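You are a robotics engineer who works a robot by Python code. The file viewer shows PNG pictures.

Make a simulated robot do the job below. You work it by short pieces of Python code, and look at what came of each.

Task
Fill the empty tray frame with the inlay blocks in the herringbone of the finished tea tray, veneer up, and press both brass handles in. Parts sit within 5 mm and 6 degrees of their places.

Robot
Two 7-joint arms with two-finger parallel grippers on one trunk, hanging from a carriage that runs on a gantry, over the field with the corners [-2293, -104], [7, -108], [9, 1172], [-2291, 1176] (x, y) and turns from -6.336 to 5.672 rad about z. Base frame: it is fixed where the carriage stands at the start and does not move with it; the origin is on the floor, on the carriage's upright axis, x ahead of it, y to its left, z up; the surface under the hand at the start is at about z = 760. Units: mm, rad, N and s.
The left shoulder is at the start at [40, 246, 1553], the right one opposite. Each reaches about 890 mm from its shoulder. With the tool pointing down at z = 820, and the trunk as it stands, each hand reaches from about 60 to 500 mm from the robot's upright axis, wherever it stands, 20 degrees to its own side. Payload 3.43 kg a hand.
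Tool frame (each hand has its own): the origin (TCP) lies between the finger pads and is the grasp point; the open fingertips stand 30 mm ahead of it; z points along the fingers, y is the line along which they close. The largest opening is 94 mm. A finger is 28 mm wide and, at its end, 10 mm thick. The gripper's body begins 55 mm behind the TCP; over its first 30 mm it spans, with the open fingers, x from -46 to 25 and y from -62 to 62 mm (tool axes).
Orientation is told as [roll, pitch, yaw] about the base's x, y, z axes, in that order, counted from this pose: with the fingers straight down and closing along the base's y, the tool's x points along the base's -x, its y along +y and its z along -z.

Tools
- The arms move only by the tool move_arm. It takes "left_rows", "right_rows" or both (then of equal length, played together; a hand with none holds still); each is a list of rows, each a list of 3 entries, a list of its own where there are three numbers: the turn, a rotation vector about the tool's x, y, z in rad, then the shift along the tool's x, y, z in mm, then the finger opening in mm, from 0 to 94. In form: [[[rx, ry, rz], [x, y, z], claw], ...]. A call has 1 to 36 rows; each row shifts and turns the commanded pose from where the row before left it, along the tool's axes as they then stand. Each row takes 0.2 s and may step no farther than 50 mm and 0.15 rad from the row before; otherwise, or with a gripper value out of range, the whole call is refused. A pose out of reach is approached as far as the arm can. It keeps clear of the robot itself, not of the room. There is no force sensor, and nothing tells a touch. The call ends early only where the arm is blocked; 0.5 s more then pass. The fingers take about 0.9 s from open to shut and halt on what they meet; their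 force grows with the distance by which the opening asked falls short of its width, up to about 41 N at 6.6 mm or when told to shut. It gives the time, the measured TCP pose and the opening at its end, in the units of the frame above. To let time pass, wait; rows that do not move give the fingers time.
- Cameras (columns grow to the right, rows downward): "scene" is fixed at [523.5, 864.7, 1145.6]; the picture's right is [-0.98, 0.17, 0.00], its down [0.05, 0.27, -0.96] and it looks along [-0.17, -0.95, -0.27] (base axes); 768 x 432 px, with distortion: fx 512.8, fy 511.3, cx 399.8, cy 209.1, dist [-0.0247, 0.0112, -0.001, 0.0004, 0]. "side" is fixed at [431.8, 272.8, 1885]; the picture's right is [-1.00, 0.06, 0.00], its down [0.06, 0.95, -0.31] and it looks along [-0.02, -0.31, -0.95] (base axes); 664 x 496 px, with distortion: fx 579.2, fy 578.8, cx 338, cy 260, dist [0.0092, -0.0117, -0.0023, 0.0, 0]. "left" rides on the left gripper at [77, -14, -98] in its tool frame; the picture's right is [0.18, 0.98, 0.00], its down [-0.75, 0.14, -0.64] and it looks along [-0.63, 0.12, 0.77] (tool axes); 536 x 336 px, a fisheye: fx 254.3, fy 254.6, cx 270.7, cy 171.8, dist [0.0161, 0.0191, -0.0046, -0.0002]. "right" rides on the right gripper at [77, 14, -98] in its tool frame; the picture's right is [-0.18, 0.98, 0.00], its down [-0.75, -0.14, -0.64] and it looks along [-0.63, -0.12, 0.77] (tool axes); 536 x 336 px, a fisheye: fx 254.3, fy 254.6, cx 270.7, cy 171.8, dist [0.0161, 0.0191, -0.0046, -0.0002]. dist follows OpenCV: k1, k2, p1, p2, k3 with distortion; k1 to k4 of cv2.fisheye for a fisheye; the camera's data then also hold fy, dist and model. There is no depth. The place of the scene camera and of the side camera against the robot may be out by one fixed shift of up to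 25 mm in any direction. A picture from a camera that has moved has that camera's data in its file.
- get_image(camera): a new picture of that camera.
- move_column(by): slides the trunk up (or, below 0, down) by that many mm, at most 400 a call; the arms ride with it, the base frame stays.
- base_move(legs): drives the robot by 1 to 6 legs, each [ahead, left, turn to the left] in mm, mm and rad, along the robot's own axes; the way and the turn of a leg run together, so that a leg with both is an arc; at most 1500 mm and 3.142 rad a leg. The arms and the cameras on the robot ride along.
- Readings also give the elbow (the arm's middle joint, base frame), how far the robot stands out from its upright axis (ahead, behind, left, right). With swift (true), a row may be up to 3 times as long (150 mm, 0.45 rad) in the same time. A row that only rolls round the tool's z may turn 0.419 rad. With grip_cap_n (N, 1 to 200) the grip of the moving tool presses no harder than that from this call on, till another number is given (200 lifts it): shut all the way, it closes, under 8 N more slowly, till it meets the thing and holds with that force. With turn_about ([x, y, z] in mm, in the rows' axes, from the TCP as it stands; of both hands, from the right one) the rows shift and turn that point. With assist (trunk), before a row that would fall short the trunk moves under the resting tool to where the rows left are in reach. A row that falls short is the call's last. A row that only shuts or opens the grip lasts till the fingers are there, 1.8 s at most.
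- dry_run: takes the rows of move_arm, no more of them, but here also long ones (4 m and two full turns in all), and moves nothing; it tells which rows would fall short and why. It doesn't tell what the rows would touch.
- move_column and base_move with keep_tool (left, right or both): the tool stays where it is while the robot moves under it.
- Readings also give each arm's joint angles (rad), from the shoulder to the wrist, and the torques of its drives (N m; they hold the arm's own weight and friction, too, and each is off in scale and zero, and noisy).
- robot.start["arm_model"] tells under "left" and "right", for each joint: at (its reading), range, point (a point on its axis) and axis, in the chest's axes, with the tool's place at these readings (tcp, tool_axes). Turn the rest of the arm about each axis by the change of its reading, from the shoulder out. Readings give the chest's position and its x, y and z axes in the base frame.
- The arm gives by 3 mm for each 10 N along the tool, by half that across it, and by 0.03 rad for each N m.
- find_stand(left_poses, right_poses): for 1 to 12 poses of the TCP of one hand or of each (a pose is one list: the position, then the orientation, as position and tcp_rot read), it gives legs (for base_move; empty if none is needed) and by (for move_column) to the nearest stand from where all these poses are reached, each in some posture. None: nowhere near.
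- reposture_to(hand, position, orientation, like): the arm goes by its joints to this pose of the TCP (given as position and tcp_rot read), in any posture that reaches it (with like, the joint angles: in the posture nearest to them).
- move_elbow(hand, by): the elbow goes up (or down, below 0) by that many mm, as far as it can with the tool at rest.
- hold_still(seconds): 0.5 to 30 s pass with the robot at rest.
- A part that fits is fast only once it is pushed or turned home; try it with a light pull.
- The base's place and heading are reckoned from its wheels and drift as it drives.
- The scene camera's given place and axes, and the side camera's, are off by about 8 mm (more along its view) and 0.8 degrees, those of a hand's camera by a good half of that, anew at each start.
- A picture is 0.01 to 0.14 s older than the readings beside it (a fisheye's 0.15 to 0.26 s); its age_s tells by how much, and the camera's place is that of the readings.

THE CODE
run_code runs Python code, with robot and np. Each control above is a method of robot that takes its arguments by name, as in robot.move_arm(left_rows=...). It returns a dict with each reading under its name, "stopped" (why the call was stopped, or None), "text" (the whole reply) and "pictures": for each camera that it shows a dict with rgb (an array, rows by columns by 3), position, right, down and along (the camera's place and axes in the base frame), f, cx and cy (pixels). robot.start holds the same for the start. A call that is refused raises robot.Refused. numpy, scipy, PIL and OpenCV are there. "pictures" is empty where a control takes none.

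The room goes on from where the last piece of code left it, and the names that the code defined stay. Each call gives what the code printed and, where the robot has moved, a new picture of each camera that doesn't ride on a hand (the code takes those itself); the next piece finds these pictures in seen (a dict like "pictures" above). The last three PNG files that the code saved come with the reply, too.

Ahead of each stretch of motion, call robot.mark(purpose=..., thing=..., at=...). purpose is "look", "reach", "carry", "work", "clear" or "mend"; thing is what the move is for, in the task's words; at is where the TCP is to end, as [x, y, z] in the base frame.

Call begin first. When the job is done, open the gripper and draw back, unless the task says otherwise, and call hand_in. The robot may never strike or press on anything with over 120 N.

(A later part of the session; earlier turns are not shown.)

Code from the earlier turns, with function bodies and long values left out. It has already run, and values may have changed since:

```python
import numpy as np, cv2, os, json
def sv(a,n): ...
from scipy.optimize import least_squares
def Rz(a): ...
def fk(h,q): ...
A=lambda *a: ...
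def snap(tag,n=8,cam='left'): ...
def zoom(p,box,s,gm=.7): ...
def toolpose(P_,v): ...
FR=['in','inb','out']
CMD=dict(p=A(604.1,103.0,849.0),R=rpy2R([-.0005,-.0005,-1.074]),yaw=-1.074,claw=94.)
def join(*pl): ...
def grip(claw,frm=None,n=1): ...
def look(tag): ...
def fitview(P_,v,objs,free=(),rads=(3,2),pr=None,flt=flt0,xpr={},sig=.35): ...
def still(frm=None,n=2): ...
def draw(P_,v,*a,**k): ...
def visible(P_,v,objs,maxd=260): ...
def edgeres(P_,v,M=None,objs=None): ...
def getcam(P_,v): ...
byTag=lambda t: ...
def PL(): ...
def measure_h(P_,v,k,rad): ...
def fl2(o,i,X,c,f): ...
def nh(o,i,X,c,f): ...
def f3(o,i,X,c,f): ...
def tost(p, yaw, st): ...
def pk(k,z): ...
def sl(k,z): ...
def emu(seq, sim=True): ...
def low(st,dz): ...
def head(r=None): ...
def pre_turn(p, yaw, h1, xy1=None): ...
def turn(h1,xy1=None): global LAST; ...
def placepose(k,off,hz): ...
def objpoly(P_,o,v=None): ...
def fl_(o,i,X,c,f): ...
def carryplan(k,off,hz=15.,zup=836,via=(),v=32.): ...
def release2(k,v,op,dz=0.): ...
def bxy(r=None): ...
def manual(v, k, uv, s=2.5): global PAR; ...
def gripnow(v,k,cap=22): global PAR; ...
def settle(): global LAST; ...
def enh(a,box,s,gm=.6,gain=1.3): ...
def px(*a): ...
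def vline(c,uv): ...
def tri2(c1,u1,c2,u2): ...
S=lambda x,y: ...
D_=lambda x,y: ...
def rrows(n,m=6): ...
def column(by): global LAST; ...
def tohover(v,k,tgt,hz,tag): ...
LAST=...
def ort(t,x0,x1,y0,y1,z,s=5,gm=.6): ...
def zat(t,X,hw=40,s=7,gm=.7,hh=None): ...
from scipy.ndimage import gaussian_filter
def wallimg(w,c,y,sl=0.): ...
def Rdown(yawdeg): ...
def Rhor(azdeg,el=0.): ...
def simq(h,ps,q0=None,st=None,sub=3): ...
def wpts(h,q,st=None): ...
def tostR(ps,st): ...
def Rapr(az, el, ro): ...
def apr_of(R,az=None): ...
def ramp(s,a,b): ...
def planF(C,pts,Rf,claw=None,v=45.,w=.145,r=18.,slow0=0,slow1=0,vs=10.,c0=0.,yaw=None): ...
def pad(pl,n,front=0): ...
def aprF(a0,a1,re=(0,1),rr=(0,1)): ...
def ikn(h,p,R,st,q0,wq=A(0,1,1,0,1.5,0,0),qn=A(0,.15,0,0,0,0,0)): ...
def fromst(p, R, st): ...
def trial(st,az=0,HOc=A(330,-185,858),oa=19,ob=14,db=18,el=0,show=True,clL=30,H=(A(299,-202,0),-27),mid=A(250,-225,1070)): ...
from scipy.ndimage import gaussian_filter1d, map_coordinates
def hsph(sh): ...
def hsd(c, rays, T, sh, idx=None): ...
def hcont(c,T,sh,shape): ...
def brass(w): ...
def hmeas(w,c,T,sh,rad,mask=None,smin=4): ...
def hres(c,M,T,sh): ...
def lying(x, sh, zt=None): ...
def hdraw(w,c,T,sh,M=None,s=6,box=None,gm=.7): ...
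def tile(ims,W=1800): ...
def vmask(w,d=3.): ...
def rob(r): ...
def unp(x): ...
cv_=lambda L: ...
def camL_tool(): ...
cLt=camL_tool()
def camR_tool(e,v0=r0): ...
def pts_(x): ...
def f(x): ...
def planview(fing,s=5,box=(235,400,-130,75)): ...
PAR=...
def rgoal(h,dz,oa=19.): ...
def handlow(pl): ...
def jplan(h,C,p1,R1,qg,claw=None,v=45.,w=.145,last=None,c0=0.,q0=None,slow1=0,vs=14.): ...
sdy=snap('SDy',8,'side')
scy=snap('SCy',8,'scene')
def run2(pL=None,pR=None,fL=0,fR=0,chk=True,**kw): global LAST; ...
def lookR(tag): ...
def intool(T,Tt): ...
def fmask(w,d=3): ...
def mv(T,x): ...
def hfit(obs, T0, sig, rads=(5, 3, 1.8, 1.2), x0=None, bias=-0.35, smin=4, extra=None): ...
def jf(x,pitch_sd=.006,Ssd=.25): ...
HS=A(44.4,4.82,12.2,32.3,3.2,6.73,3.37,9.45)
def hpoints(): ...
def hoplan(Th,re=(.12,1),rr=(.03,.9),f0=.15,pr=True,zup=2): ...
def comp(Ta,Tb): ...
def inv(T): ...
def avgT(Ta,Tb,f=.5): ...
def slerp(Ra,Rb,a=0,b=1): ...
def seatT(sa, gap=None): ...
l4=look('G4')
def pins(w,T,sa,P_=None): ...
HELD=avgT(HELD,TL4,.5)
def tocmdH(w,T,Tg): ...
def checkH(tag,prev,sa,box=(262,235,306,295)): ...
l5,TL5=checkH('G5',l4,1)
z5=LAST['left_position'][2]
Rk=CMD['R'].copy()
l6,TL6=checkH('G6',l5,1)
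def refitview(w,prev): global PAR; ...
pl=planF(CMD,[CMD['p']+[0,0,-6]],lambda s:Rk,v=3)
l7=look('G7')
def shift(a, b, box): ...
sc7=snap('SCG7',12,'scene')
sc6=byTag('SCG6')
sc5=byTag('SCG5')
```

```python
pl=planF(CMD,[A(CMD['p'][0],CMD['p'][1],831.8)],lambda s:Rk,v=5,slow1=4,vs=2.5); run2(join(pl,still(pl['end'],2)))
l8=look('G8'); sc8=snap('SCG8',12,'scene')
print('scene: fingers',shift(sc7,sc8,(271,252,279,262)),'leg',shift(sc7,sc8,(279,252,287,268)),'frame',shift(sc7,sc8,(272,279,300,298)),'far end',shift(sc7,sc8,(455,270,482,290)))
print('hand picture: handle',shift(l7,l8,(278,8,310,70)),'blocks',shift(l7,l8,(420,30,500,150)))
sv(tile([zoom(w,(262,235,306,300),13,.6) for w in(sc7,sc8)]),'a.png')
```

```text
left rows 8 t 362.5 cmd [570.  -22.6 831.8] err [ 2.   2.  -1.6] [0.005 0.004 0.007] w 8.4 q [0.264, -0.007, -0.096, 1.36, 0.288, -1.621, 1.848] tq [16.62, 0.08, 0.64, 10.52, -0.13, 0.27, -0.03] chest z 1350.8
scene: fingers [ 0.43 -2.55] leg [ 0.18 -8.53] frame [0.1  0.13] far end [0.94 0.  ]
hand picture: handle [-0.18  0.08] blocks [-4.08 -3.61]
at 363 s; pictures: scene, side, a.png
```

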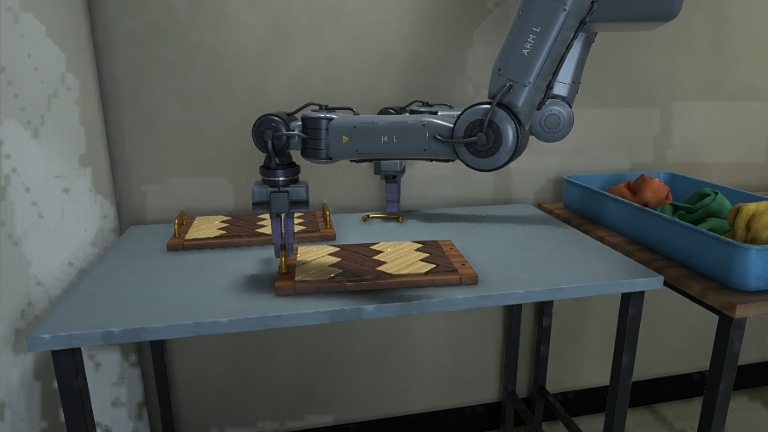

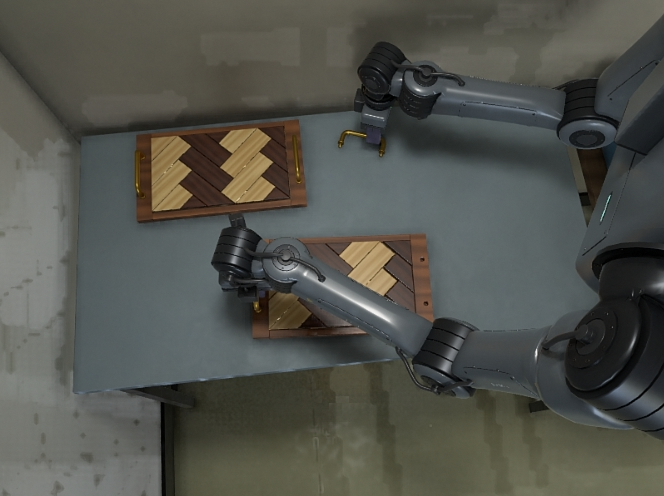

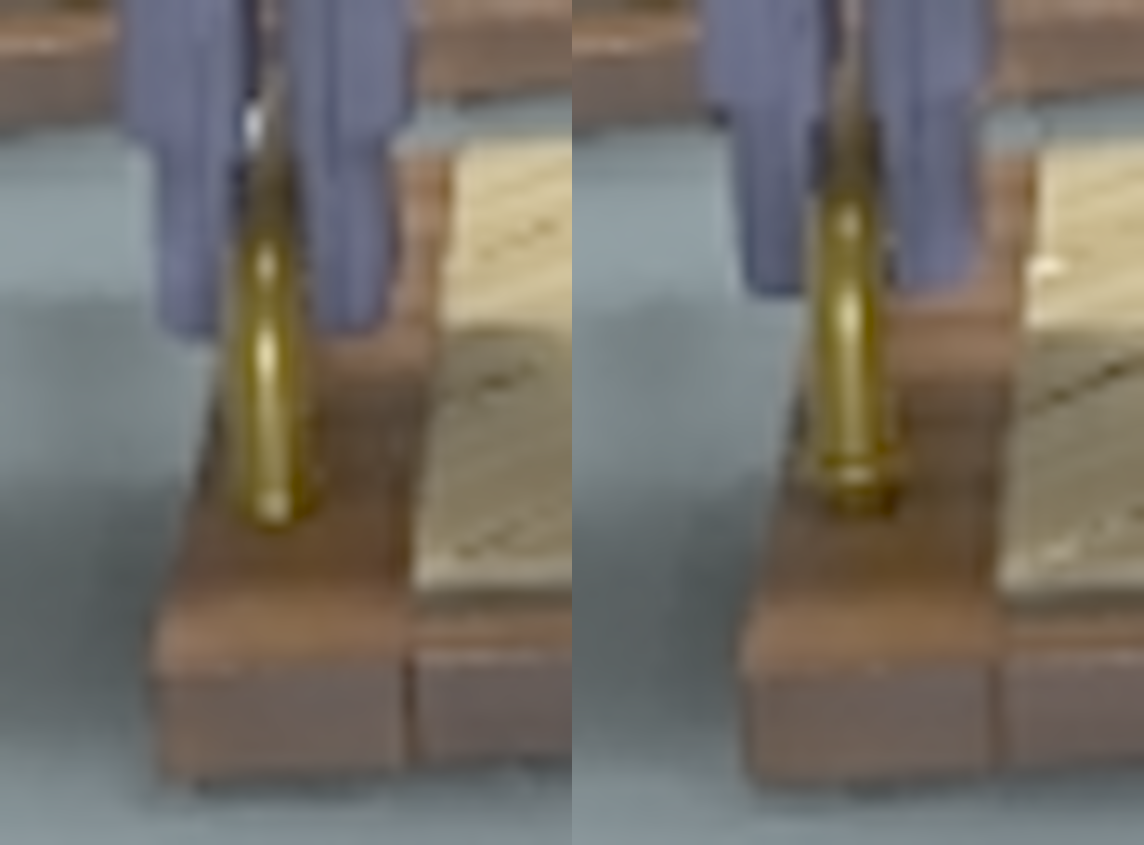

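```python
def force(h,rd,rd0):
    q=np.array(rd[h+'_joint angles']); p,R,pts,axs=fk(h,q); J=np.cross(axs,p-pts)/1000; d=np.array(rd[h+'_joint torques'])-np.array(rd0[h+'_joint torques'])
    F=np.linalg.lstsq(J,d,rcond=None)[0]; return (Rz(head(rd))@F).round(1),(d-J@F).round(1)
for w in(l5,l6,l7,l8): print(w['tag'],force('left',w['rd'],l4['rd']))
# finished tray's handles and mine, as the scene camera sees them
print({a:np.round(b,3).tolist() for a,b in PAR.items() if 'tray' in a or 'ref' in a or 'fin' in a})
cc=getcam(PAR,sc7)
sv(tile([zoom(scy,(162,200,200,255),14,.6),zoom(scy,(308,195,346,250),14,.6),zoom(sc7,(265,240,303,295),14,.6)]),'a.png')
```

```text
G5 (array([-1.5,  0.7, -0.3]), array([ 0.1,  0.3, -0.5, -0.1,  0. , -0.1, -0. ]))
G6 (array([  7.1,  -2.4, -22.5]), array([ 0.2, -0.1,  0.1, -0.2,  0. , -0.2, -0.1]))
G7 (array([  8.6,  -4.8, -28.4]), array([ 0.1, -0. ,  0.1, -0.2,  0. , -0.2, -0. ]))
G8 (array([ 2.8, -0.6,  0.4]), array([ 0.2, -0. ,  0.1, -0.3, -0.1, -0.3, -0.1]))
{'tray': [412.909, -31.157, -0.026], 'tray0': [412.519, -31.671, -0.026]}
at 363 s; pictures: a.png
```

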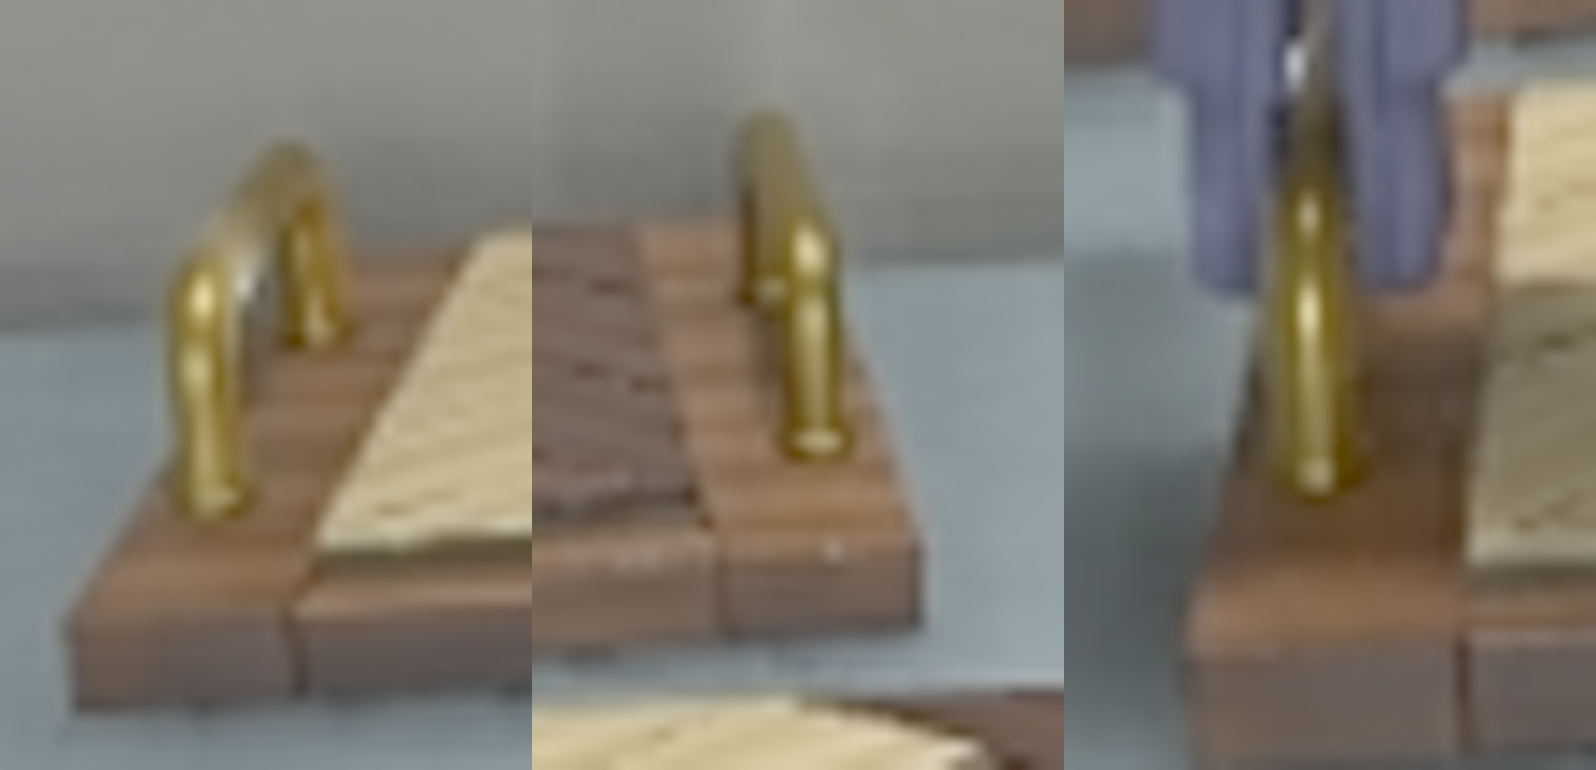

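```python
robot.mark(purpose='work',thing='brass handle',at=[572.,-35.,844.])
p1=planF(CMD,[A(CMD['p'][0],CMD['p'][1],824.8)],lambda s:Rk,v=3.5); p2=grip(18,p1['end'])
top=A(CMD['p'][0],CMD['p'][1]-14,853.)
p3=planF(p2['end'],[A(CMD['p'][0],CMD['p'][1]-3,852),top],lambda s:Rk,v=12,r=8); p4=grip(0,p3['end'])
run2(join(p1,still(p1['end'],1),p2,p3,p4))
l9=look('G9'); sc9=snap('SCG9',12,'scene'); sd9=snap('SDG9',12,'side')
print('frame shift scene',shift(scy,sc9,(272,279,300,298)),shift(scy,sc9,(445,265,482,292)),'side',shift(sdy,sd9,(405,228,436,268)),shift(sdy,sd9,(246,315,275,342)))
sv(tile([zoom(sc9,(262,225,306,300),12,.6),draw(PAR,l9,FR+visible(PAR,l9,PL()),None,s=4,box=(220,0,536,240),gm=.6)],1900),'a.png')
```

```text
left rows 12 t 367.0 cmd [570.  -36.6 853. ] err [ 4.5  3.5 -2.2] [-0.002  0.006  0.006] w 0.3 q [0.29, -0.007, -0.127, 1.379, 0.305, -1.665, 1.862] tq [14.38, -0.5, 0.63, 8.92, -0.03, -0.12, 0.0] chest z 1350.8
frame shift scene [0.27 0.21] [0.09 0.03] side [ 0.59 -0.04] [-0.    0.78]
at 367 s; pictures: scene, side, a.png
```

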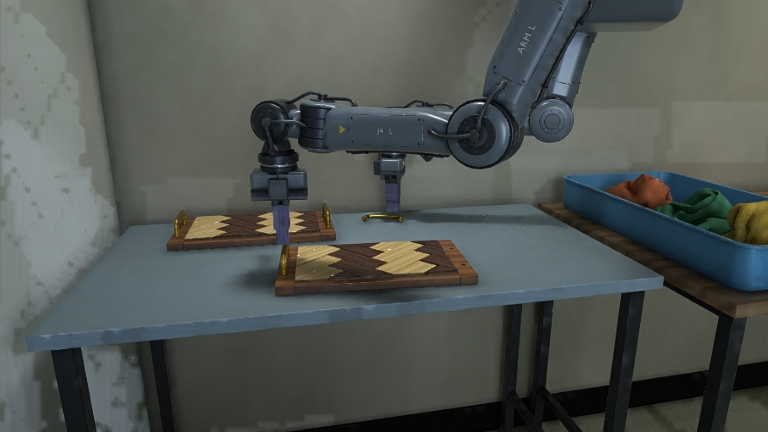

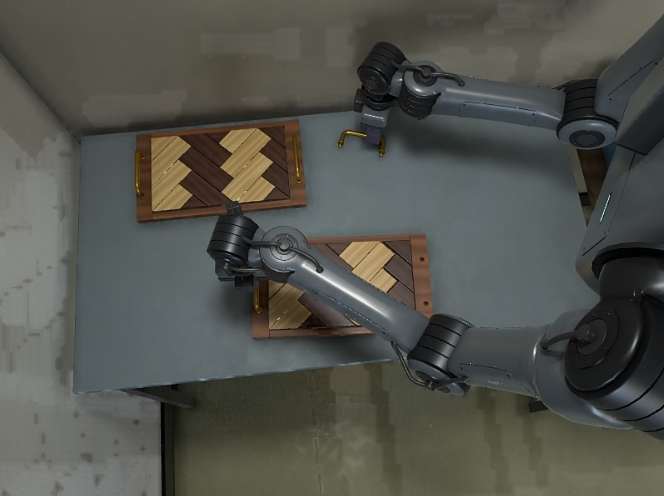

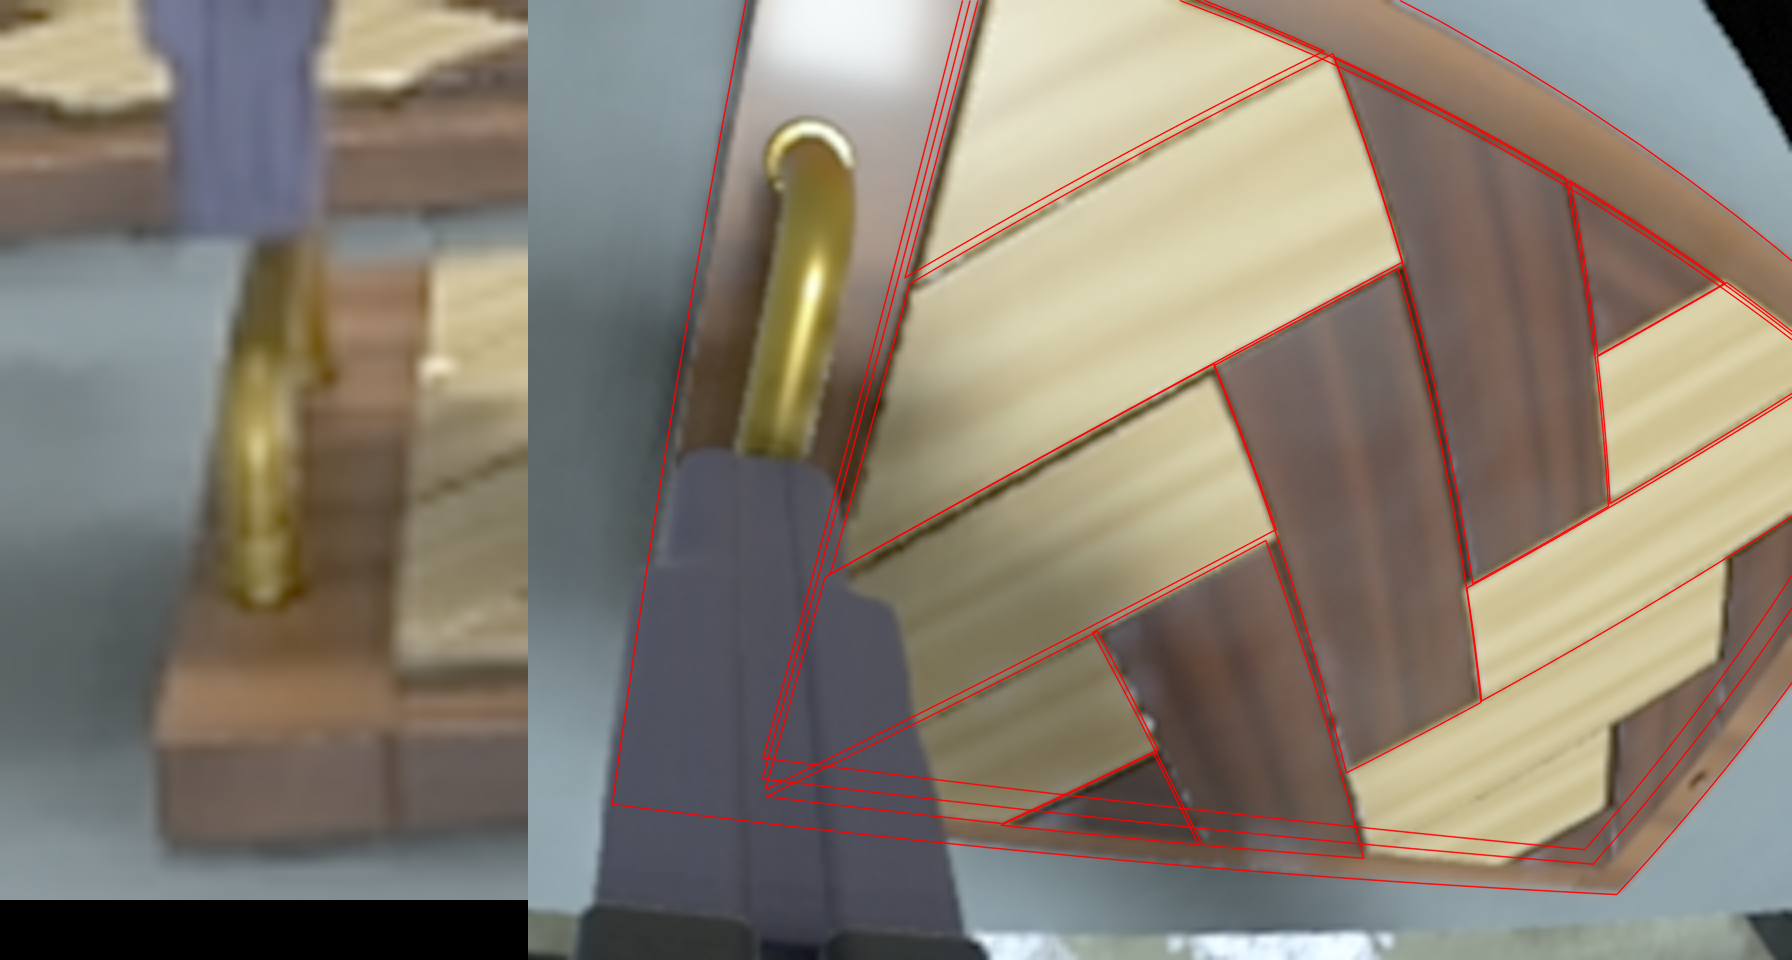

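```python
TRAY1=PAR['tray'].copy(); PAR['tray']=TRAY1+A(-1.3,.6,.003)
refitview(l9,l6); Tt=toolpose(PAR,l9); print('tool',Tt[0].round(2),'reading',l9['rd']['left_position'])
Ts=intool(seatT(1),Tt); m=fmask(l9); m[125:]=False
T9,MS1=hfit([(l9,cLt,m)],Ts,A(.7,.7,3,.03,.005,.005),rads=(2.5,1.5,1.2)); print('bar in tool',T9[0].round(2),'if seated',Ts[0].round(2)); pins(l9,T9,1)
cc=getcam(PAR,sc9); m=np.ones((432,768),bool); m[:247]=False
Tsc,MS2=hfit([(sc9,cc,m)],seatT(1),A(1.5,.3,3,.004,.03,.004),rads=(1.5,1.2),smin=3)
sv(tile([hdraw(sc9,cc,Tsc,HS,MS2[0],s=18,box=(270,238,300,285)),hdraw(l9,cLt,T9,HS,MS1[0],s=8,box=(255,15,325,125))],1900),'a.png')
```

```text
G9 [ 1.427   1.5796  0.3441 -0.0086  0.0031  0.0002]
   out [(0, 28, 's', -0.07), (2, 45, 's', 0.09), (3, 16, 's', 0.24)]
   pL8 [(0, 6, 's', -1.02), (1, 18, 'F', -0.14)]
   pL7 [(3, 14, 'F', 0.95)]
   pD9 [(2, 10, 's', 0.14)]
   pD8 [(0, 7, 's', -0.11), (3, 8, 's', 1.02)]
   pD7 [(3, 9, 's', -0.56)]
   pD6 [(3, 16, 's', 0.03)]
   pD5 [(2, 11, 's', 0.22)]
   pL4 [(0, 3, 's', -0.08)]
   pL3 [(3, 20, 's', -1.13)]
tool [576.44 -33.15 850.81] reading [574.5, -33.1, 850.8]
fit [-0.716 -0.475  2.041 -0.011 -0.     0.   ] sd [0.213 0.151 0.91  0.005 0.005 0.003] [(178, 0.12)]
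bar in tool [-0.05  3.19 42.86] if seated [ 0.67  3.67 40.81]
pin tips off their holes (a,b,height): -b [  0.02   0.55 -11.51]  +b [  0.04   0.85 -11.48] | lean [-0.0109  0.0003]
fit [-0.001 -0.004  0.136 -0.    -0.01  -0.001] sd [0.347 0.3   0.713 0.004 0.018 0.004] [(50, 0.15)]
at 367 s; pictures: a.png
```

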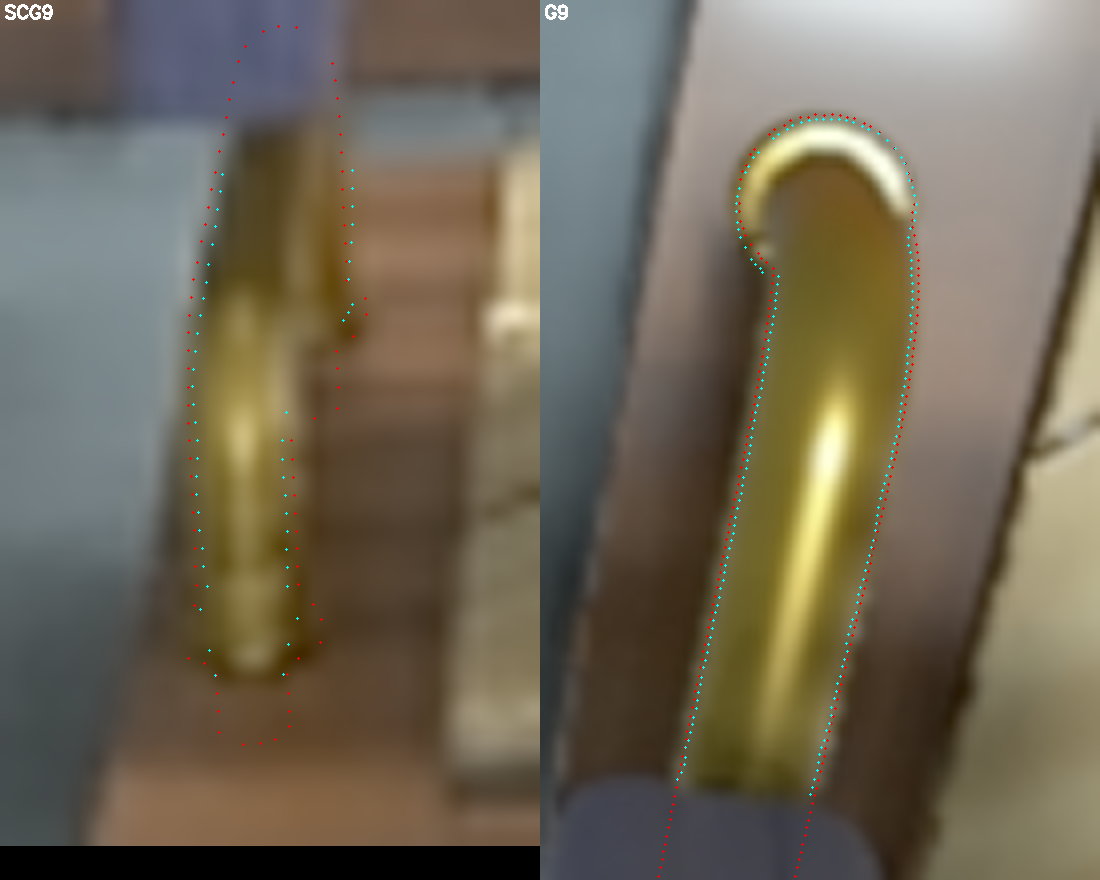

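```python
x_=CMD['p'][0]-3.8; y_=CMD['p'][1]
pl=planF(CMD,[A(x_,y_,849.5),A(x_,y_,824.5)],lambda s:Rk,v=3.6,r=2); run2(join(pl,still(pl['end'],2)))
l10=look('G10'); sc10=snap('SCG10',12,'scene'); print(force('left',l10['rd'],l9['rd']))
print('scene: leg',shift(sc9,sc10,(278,258,290,280)),'frame',shift(sc9,sc10,(272,279,300,298)))
refitview(l10,l6); print('tool',toolpose(PAR,l10)[0].round(2),'reading',l10['rd']['left_position'])
sv(tile([zoom(w,(268,235,302,300),15,.6) for w in(sc7,sc9,sc10)],1900),'a.png')
sv(hdraw(l10,cLt,intool(seatT(1),toolpose(PAR,l10)),HS,s=7,box=(240,10,340,140)),'b.png')
```

```text
left rows 12 t 369.5 cmd [566.2 -36.6 824.5] err [ 4.5  1.6 19. ] [0.    0.008 0.008] w 0.3 q [0.284, -0.014, -0.133, 1.367, 0.314, -1.653, 1.861] tq [1.19, 1.55, 1.33, -5.29, -0.36, 4.07, 0.03] chest z 1352.0
(array([ 20.3, -10.5, -51.4]), array([ 0.1, -0. ,  0.1, -0.1, -0.1, -0.1,  0. ]))
scene: leg [-0.02  0.12] frame [-0.01  0.03]
G10 [ 0.2728  0.14   -1.4079  0.0011  0.0027  0.0007]
   out [(0, 27, 's', -0.26), (1, 23, 'F', 0.14), (2, 44, 's', 0.19), (3, 16, 's', 0.2)]
   pL8 [(0, 7, 's', -0.99), (1, 19, 'F', -0.27)]
   pL7 [(3, 10, 'F', 0.88)]
   pD9 [(2, 11, 's', -0.3)]
   pD8 [(3, 10, 's', -0.88)]
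   pD6 [(3, 16, 's', 0.05)]
   pD5 [(2, 11, 's', 0.36)]
   pL4 [(0, 3, 's', -0.04)]
   pL3 [(3, 4, 's', -1.16)]
   pL2 [(0, 6, 's', 0.06), (3, 20, 's', -1.54)]
tool [571.34 -35.91 842.6 ] reading [570.7, -35.0, 843.5]
at 370 s; pictures: scene, side, a.png, b.png
```

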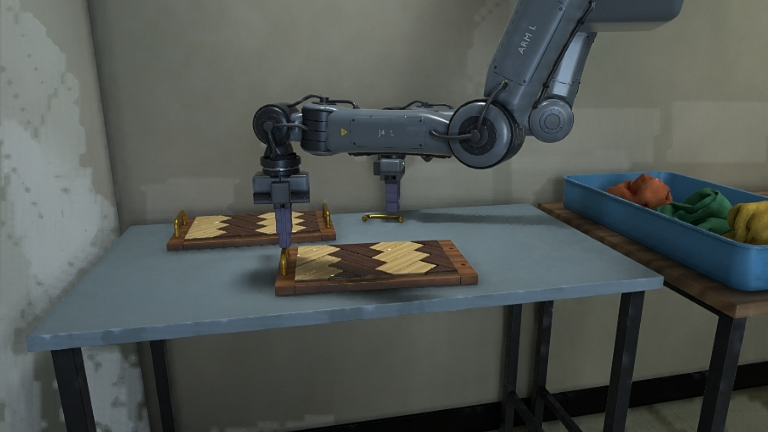

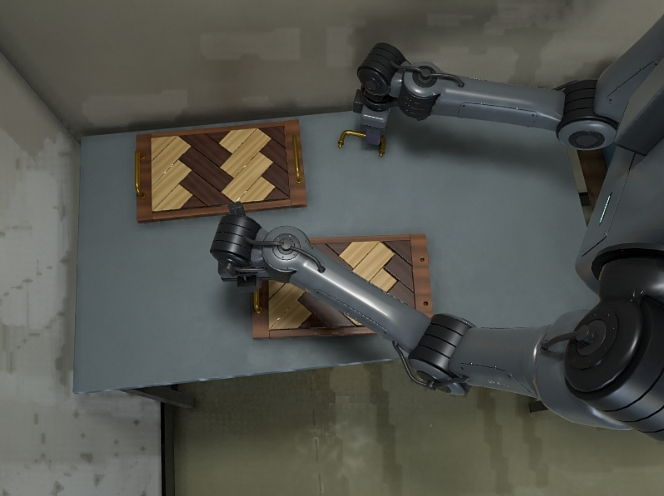

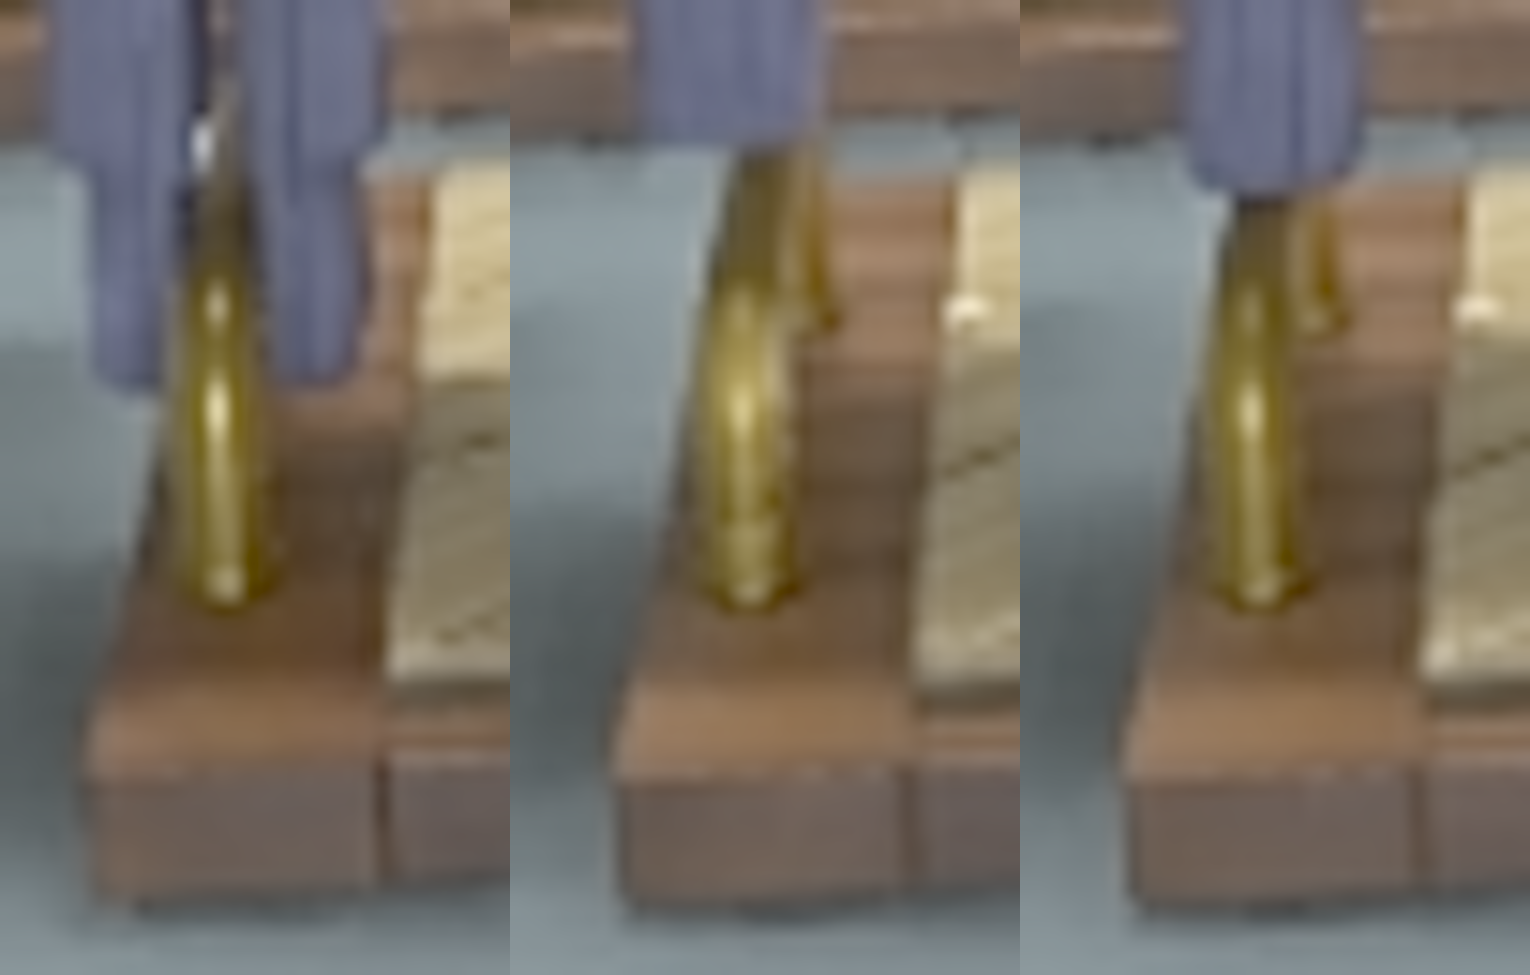

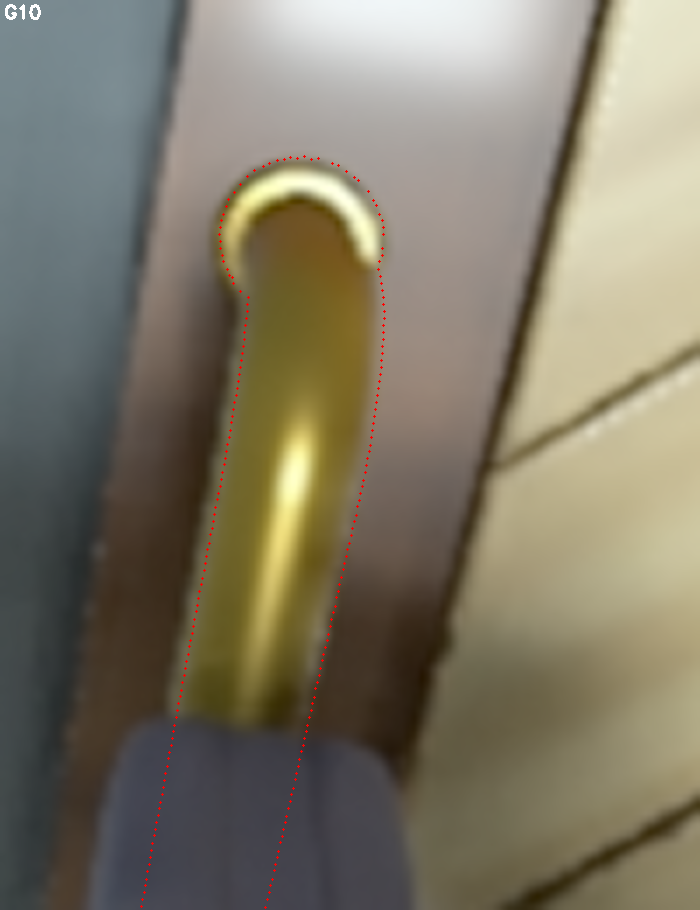

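```python
x_,y_=CMD['p'][:2]
p1=planF(CMD,[A(x_+.8,y_,851.5)],lambda s:Rk,v=8); p2=grip(20,p1['end']); p3=planF(p2['end'],[A(x_+.8,y_,832.)],lambda s:Rk,v=9)
run2(join(p1,p2,p3,still(p3['end'],2)))
l11=look('G11'); refitview(l11,l6); Tt=toolpose(PAR,l11); print('tool',Tt[0].round(2))
Ts=intool(seatT(1),Tt); m=fmask(l11); m[125:]=False
T11,MS1=hfit([(l11,cLt,m)],Ts,A(.7,1,.7,.02,.005,.005),rads=(2.5,1.5,1.2)); print('bar in tool',T11[0].round(2),T11[1][:,0].round(3),'if seated',Ts[0].round(2))
sv(hdraw(l11,cLt,T11,HS,MS1[0],s=6,box=(220,10,350,190)),'a.png')
```

```text
left rows 12 t 372.4 cmd [567.  -36.6 832. ] err [ 2.3  3.5 -4.5] [0.    0.007 0.008] w 20.0 q [0.281, -0.021, -0.119, 1.332, 0.318, -1.611, 1.845] tq [14.36, -1.2, 0.34, 9.63, 0.03, -0.03, 0.08] chest z 1351.9
G11 [ 1.2819  0.1424  0.7562  0.0024  0.0025 -0.0013]
   out [(0, 21, 's', -0.24), (1, 17, 'F', 0.12), (2, 41, 's', -0.03), (3, 14, 's', 0.16)]
   pL8 [(0, 8, 's', -0.88), (1, 20, 'F', -0.17)]
   pL7 [(3, 7, 'F', 0.87)]
   pL6 [(3, 4, 'F', -0.06)]
   pD9 [(2, 3, 's', -0.36)]
   pD8 [(3, 7, 's', -2.75)]
   pD6 [(3, 17, 's', 0.11)]
   pD5 [(2, 10, 's', 0.37)]
   pL3 [(1, 1, 'F', 0.54)]
   pL2 [(0, 6, 's', 0.02), (3, 19, 's', -1.43)]
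tool [571.11 -34.46 828.3 ]
fit [-0.535 -0.196  1.028 -0.008 -0.001 -0.001] sd [0.172 0.131 0.52  0.004 0.005 0.004] [(178, 0.19)]
bar in tool [-0.8  -1.92 19.33] [-1.     0.003 -0.001] if seated [-0.26 -1.72 18.31]
at 372 s; pictures: scene, side, a.png
```

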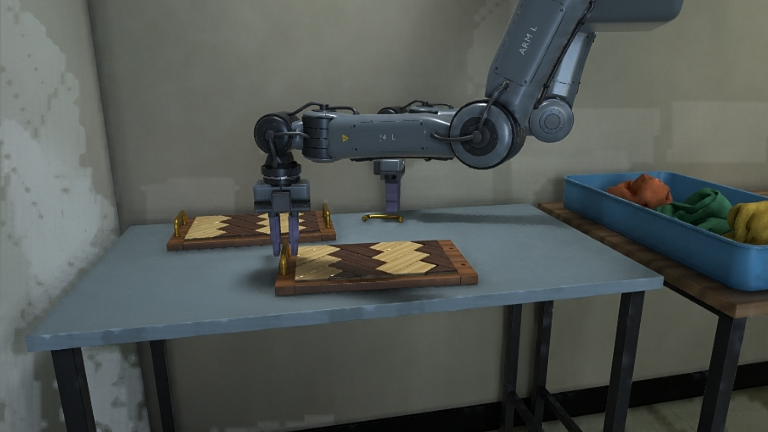

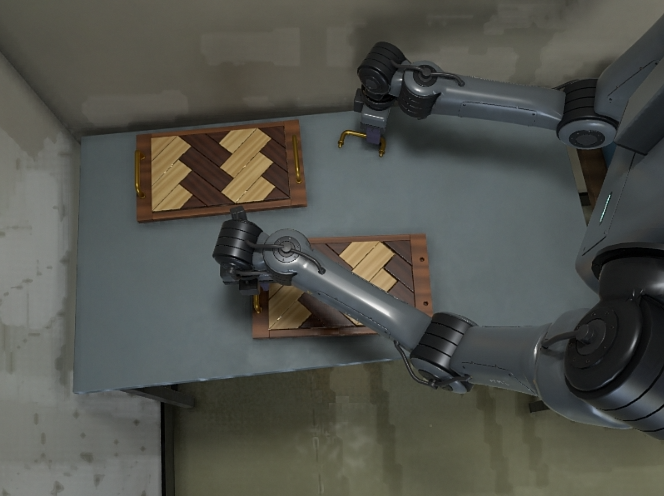

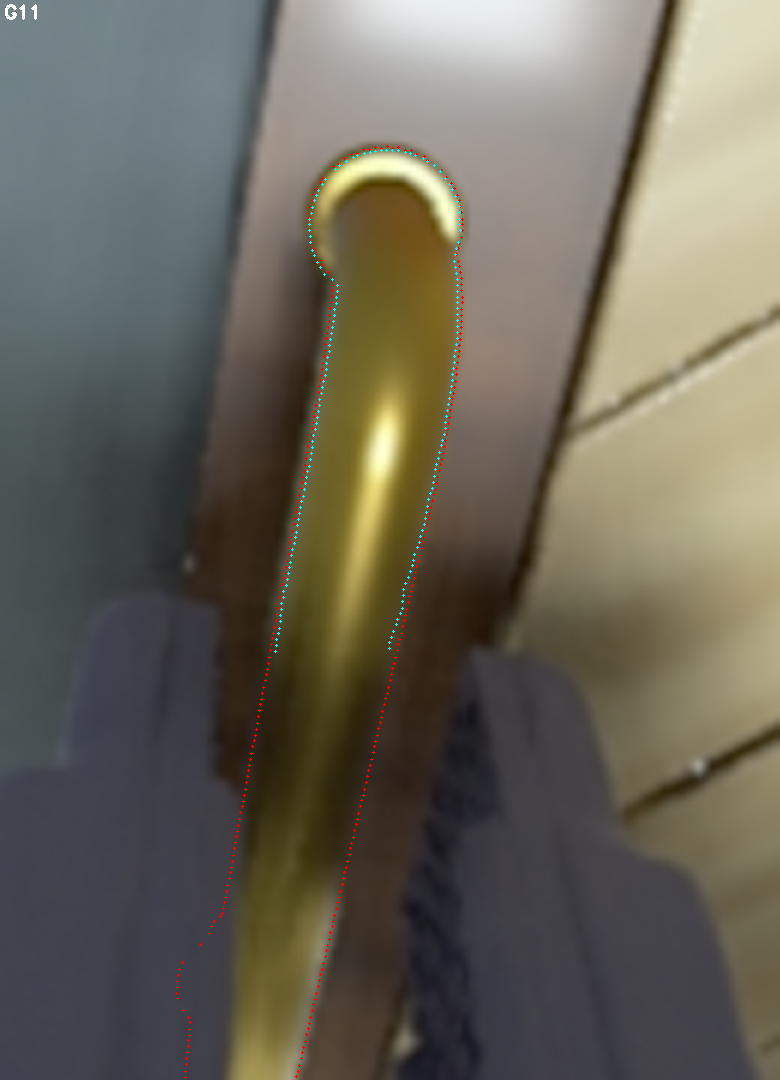

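```python
p1=planF(CMD,[CMD['p']+[1.6,0,0]],lambda s:Rk,v=2); run2(join(p1,grip(0,p1['end'])),grip_cap_n=20)
l12=look('G12'); sc12=snap('SCG12',12,'scene')
p2=planF(CMD,[CMD['p']+[0,0,4]],lambda s:Rk,v=2); run2(join(p2,still(p2['end'],2)))
l13=look('G13'); sc13=snap('SCG13',12,'scene'); print(force('left',l13['rd'],l12['rd']),l12['rd']['left_position'],l13['rd']['left_position'])
print('hand picture: handle',shift(l12,l13,(268,25,300,70)),'blocks',shift(l12,l13,(420,30,500,150)))
sv(tile([zoom(w,(268,235,302,302),15,.6) for w in(sc12,sc13)],1900),'a.png')
```

```text
left rows 2 t 373.7 cmd [568.6 -36.6 832. ] err [ 3.7  3.4 -2.7] [0.    0.007 0.008] w 8.8 q [0.284, -0.021, -0.117, 1.326, 0.318, -1.609, 1.845] tq [14.66, -0.55, -0.04, 10.17, -0.07, -0.01, 0.04] chest z 1351.9
left rows 6 t 375.0 cmd [568.6 -36.6 836. ] err [ 3.   0.9 -3.8] [0.005 0.008 0.009] w 8.8 q [0.286, -0.017, -0.126, 1.333, 0.321, -1.62, 1.848] tq [16.06, -2.1, -0.78, 9.17, -0.24, -0.02, 0.09] chest z 1351.9
(array([ 2.9, -4.6, -3.4]), array([ 0.6, -0. ,  0. , -0.8,  0.1, -0.8,  0. ])) [572.3, -33.2, 829.3] [571.6, -35.7, 832.2]
hand picture: handle [-0.01 -0.  ] blocks [ 0. -0.]
at 375 s; pictures: scene, side, a.png
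```

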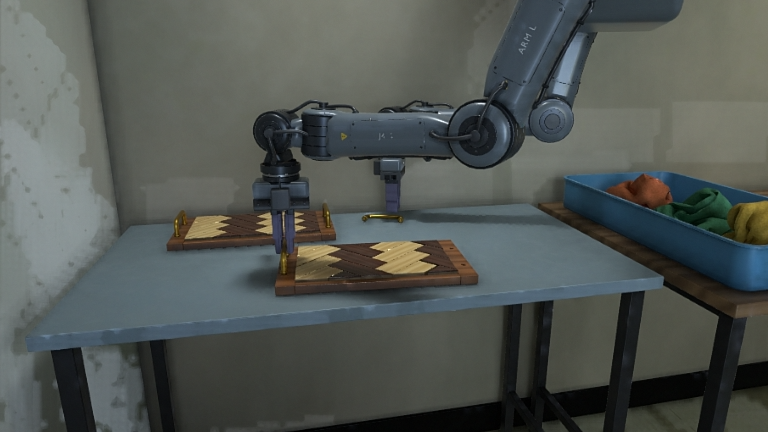

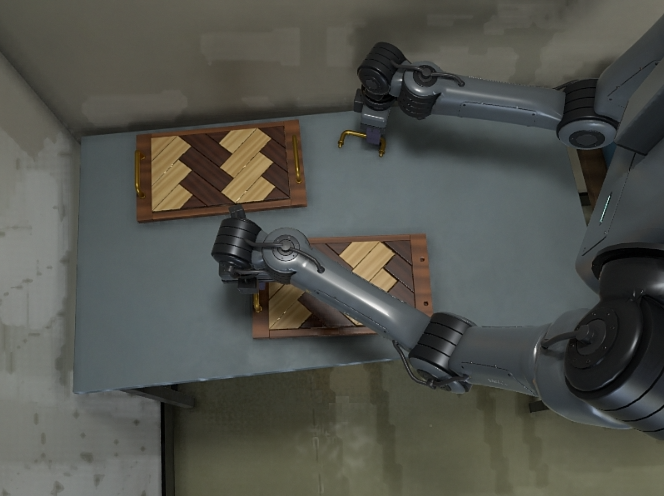

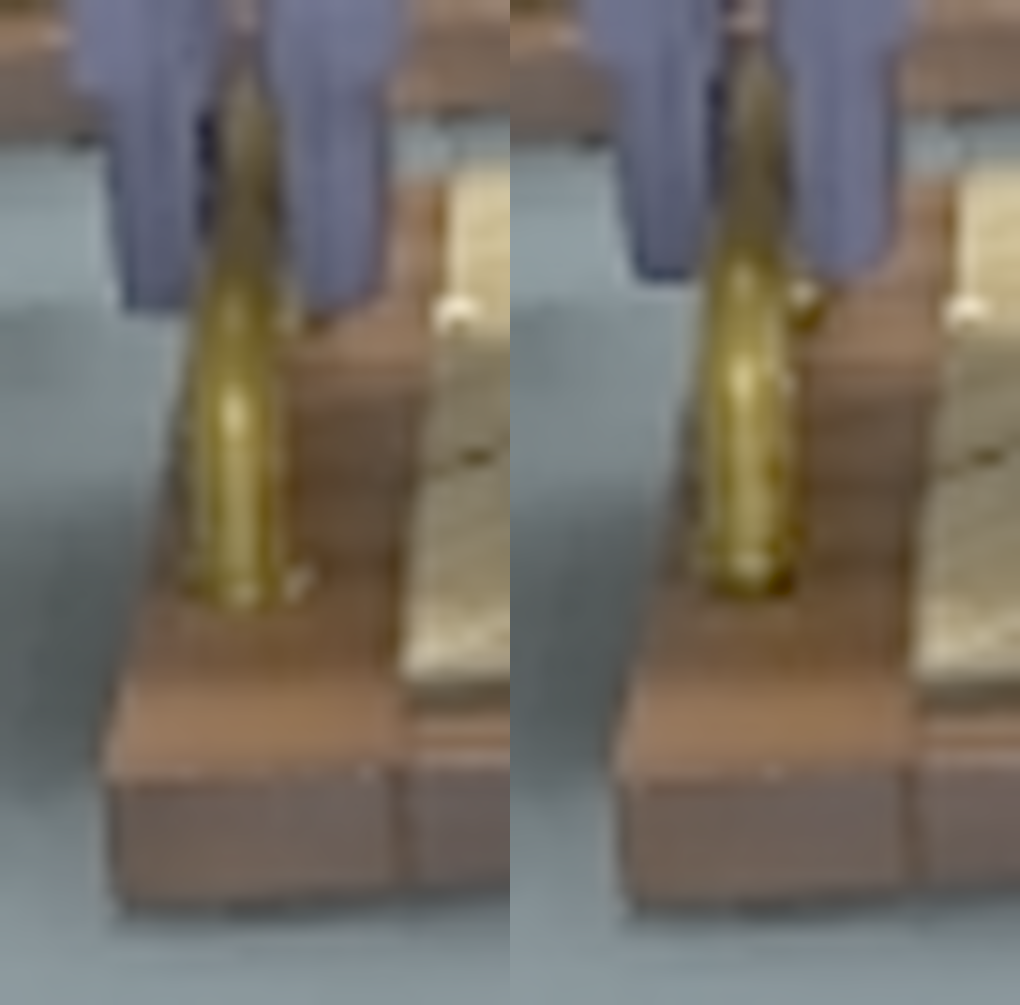

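```python
def shift(a,b,box,x0_=(0,0),sg=.6):
    x0,y0,x1,y1=box; f=lambda w:gaussian_filter(w['rgbf'].astype(float),(sg,sg,0)); A_=f(a); B_=f(b); yy,xx=np.mgrid[y0:y1,x0:x1].astype(float); T=A_[y0:y1,x0:x1]
    X0,Y0=max(0,x0-15),max(0,y0-15); B_=B_[Y0:y1+15,X0:x1+15]
    g=lambda x:(np.stack([map_coordinates(B_[...,c_],[yy+x[1]-Y0,xx+x[0]-X0],order=3,mode='nearest') for c_ in range(3)],-1)*x[2]+x[3]-T).ravel()
    return least_squares(g,[x0_[0]+.01,x0_[1]+.01,1,0],loss='soft_l1',f_scale=4).x[:2].round(2)
print('hand picture: handle',shift(l12,l13,(268,25,300,70)),'blocks',shift(l12,l13,(420,30,500,150)))
S_=dict(G5=sc5,G6=sc6,G7=sc7,G8=sc8,G9=sc9,G10=sc10,G12=sc12,G13=sc13)
for n_,w in S_.items(): print(n_,'leg',shift(sc10,w,(279,256,289,278),(0,-2.5 if n_ in('G5','G8','G13') else 0)),'frame',shift(sc10,w,(272,281,300,298)),'far end',shift(sc10,w,(445,265,482,292)))
print('frame since before',shift(scy,sc13,(272,281,300,298)),shift(scy,sc13,(445,265,482,292)))
sv(tile([zoom(w,(240,0,400,140),5,.6) for w in(l12,l13)],1900),'a.png')
```

```text
hand picture: handle [-0.03 -0.01] blocks [-3.41 -1.24]
G5 leg [-0.69 -3.45] frame [-1.12 -0.34] far end [-1.04  0.01]
G6 leg [-0.79 -0.19] frame [-0.99 -0.31] far end [-1.03  0.02]
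G7 leg [-0.83  0.13] frame [-1.09 -0.28] far end [-1.04  0.01]
G8 leg [-0.1  -2.74] frame [ 0.11 -0.04] far end [ 0.05 -0.01]
G9 leg [ 0.15 -0.61] frame [-0.01 -0.01] far end [0.02 0.  ]
G10 leg [-0.  0.] frame [0. 0.] far end [0. 0.]
G12 leg [0.24 0.13] frame [ 0.16 -0.07] far end [0.11 0.01]
G13 leg [ 0.33 -1.96] frame [ 0.24 -0.07] far end [ 0.1  -0.01]
frame since before [1.12 0.2 ] [ 1.18 -0.04]
at 375 s; pictures: a.png
```

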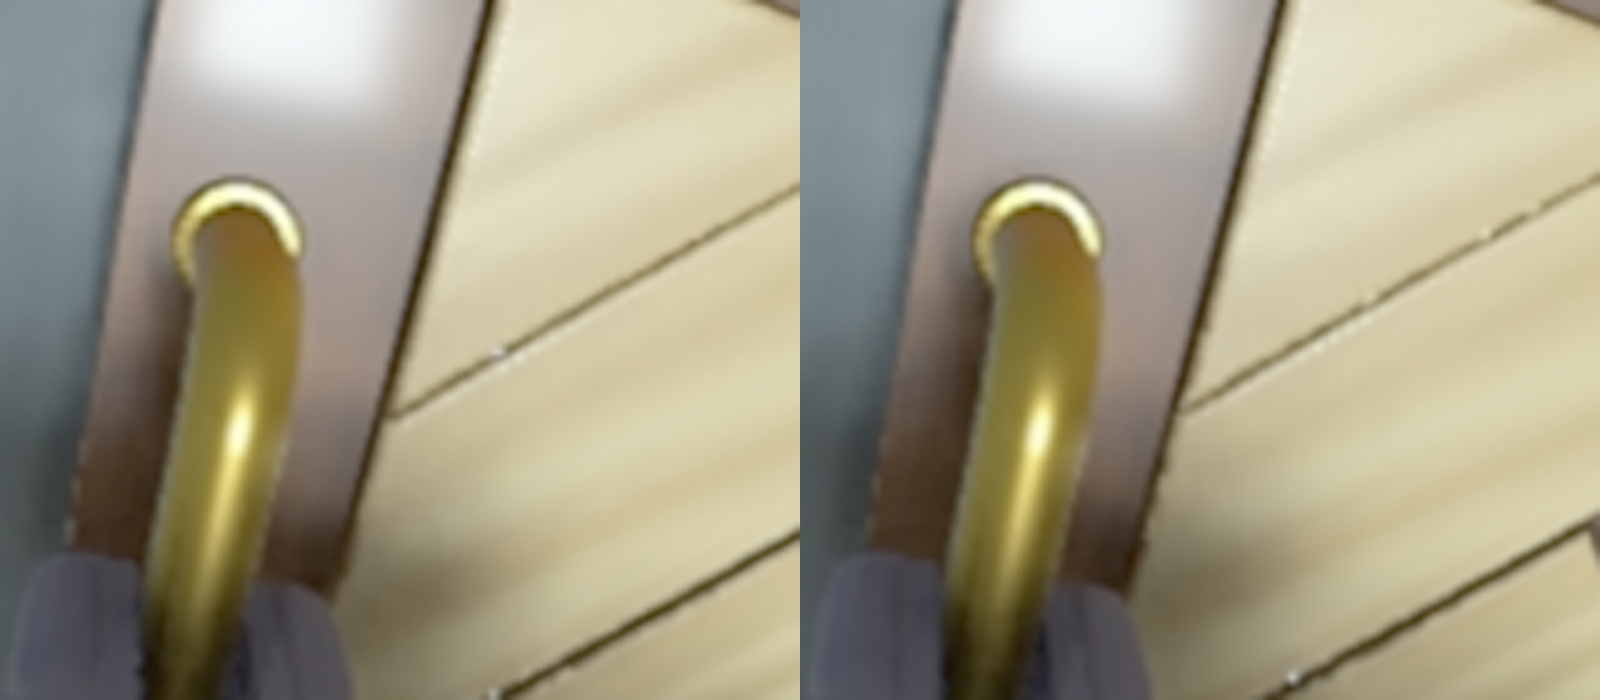

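```python
run2(grip(16),chk=False)
l14=look('G14'); sc14=snap('SCG14',12,'scene')
print('leg vs raised',shift(sc13,sc14,(279,256,289,278)),'vs seated',shift(sc12,sc14,(279,256,289,278)))
print('hand picture: handle',shift(l13,l14,(268,25,300,70)),'blocks',shift(l13,l14,(420,30,500,150)))
sv(tile([zoom(w,(268,235,302,302),15,.6) for w in(sc12,sc13,sc14)],1900),'a.png')
```

```text
left rows 1 t 376.0 cmd [568.6 -36.6 836. ] err [ 4.1  1.7 -2.8] [ 0.004  0.006 -0.001] w 15.8 q [0.286, -0.017, -0.127, 1.333, 0.318, -1.62, 1.845] tq [14.49, -1.19, 0.35, 9.37, -0.2, -0.02, -0.02] chest z 1351.9
leg vs raised [0.04 1.68] vs seated [ 0.12 -0.41]
hand picture: handle [-2.68  1.91] blocks [-1.19  0.8 ]
at 376 s; pictures: scene, side, a.png
```

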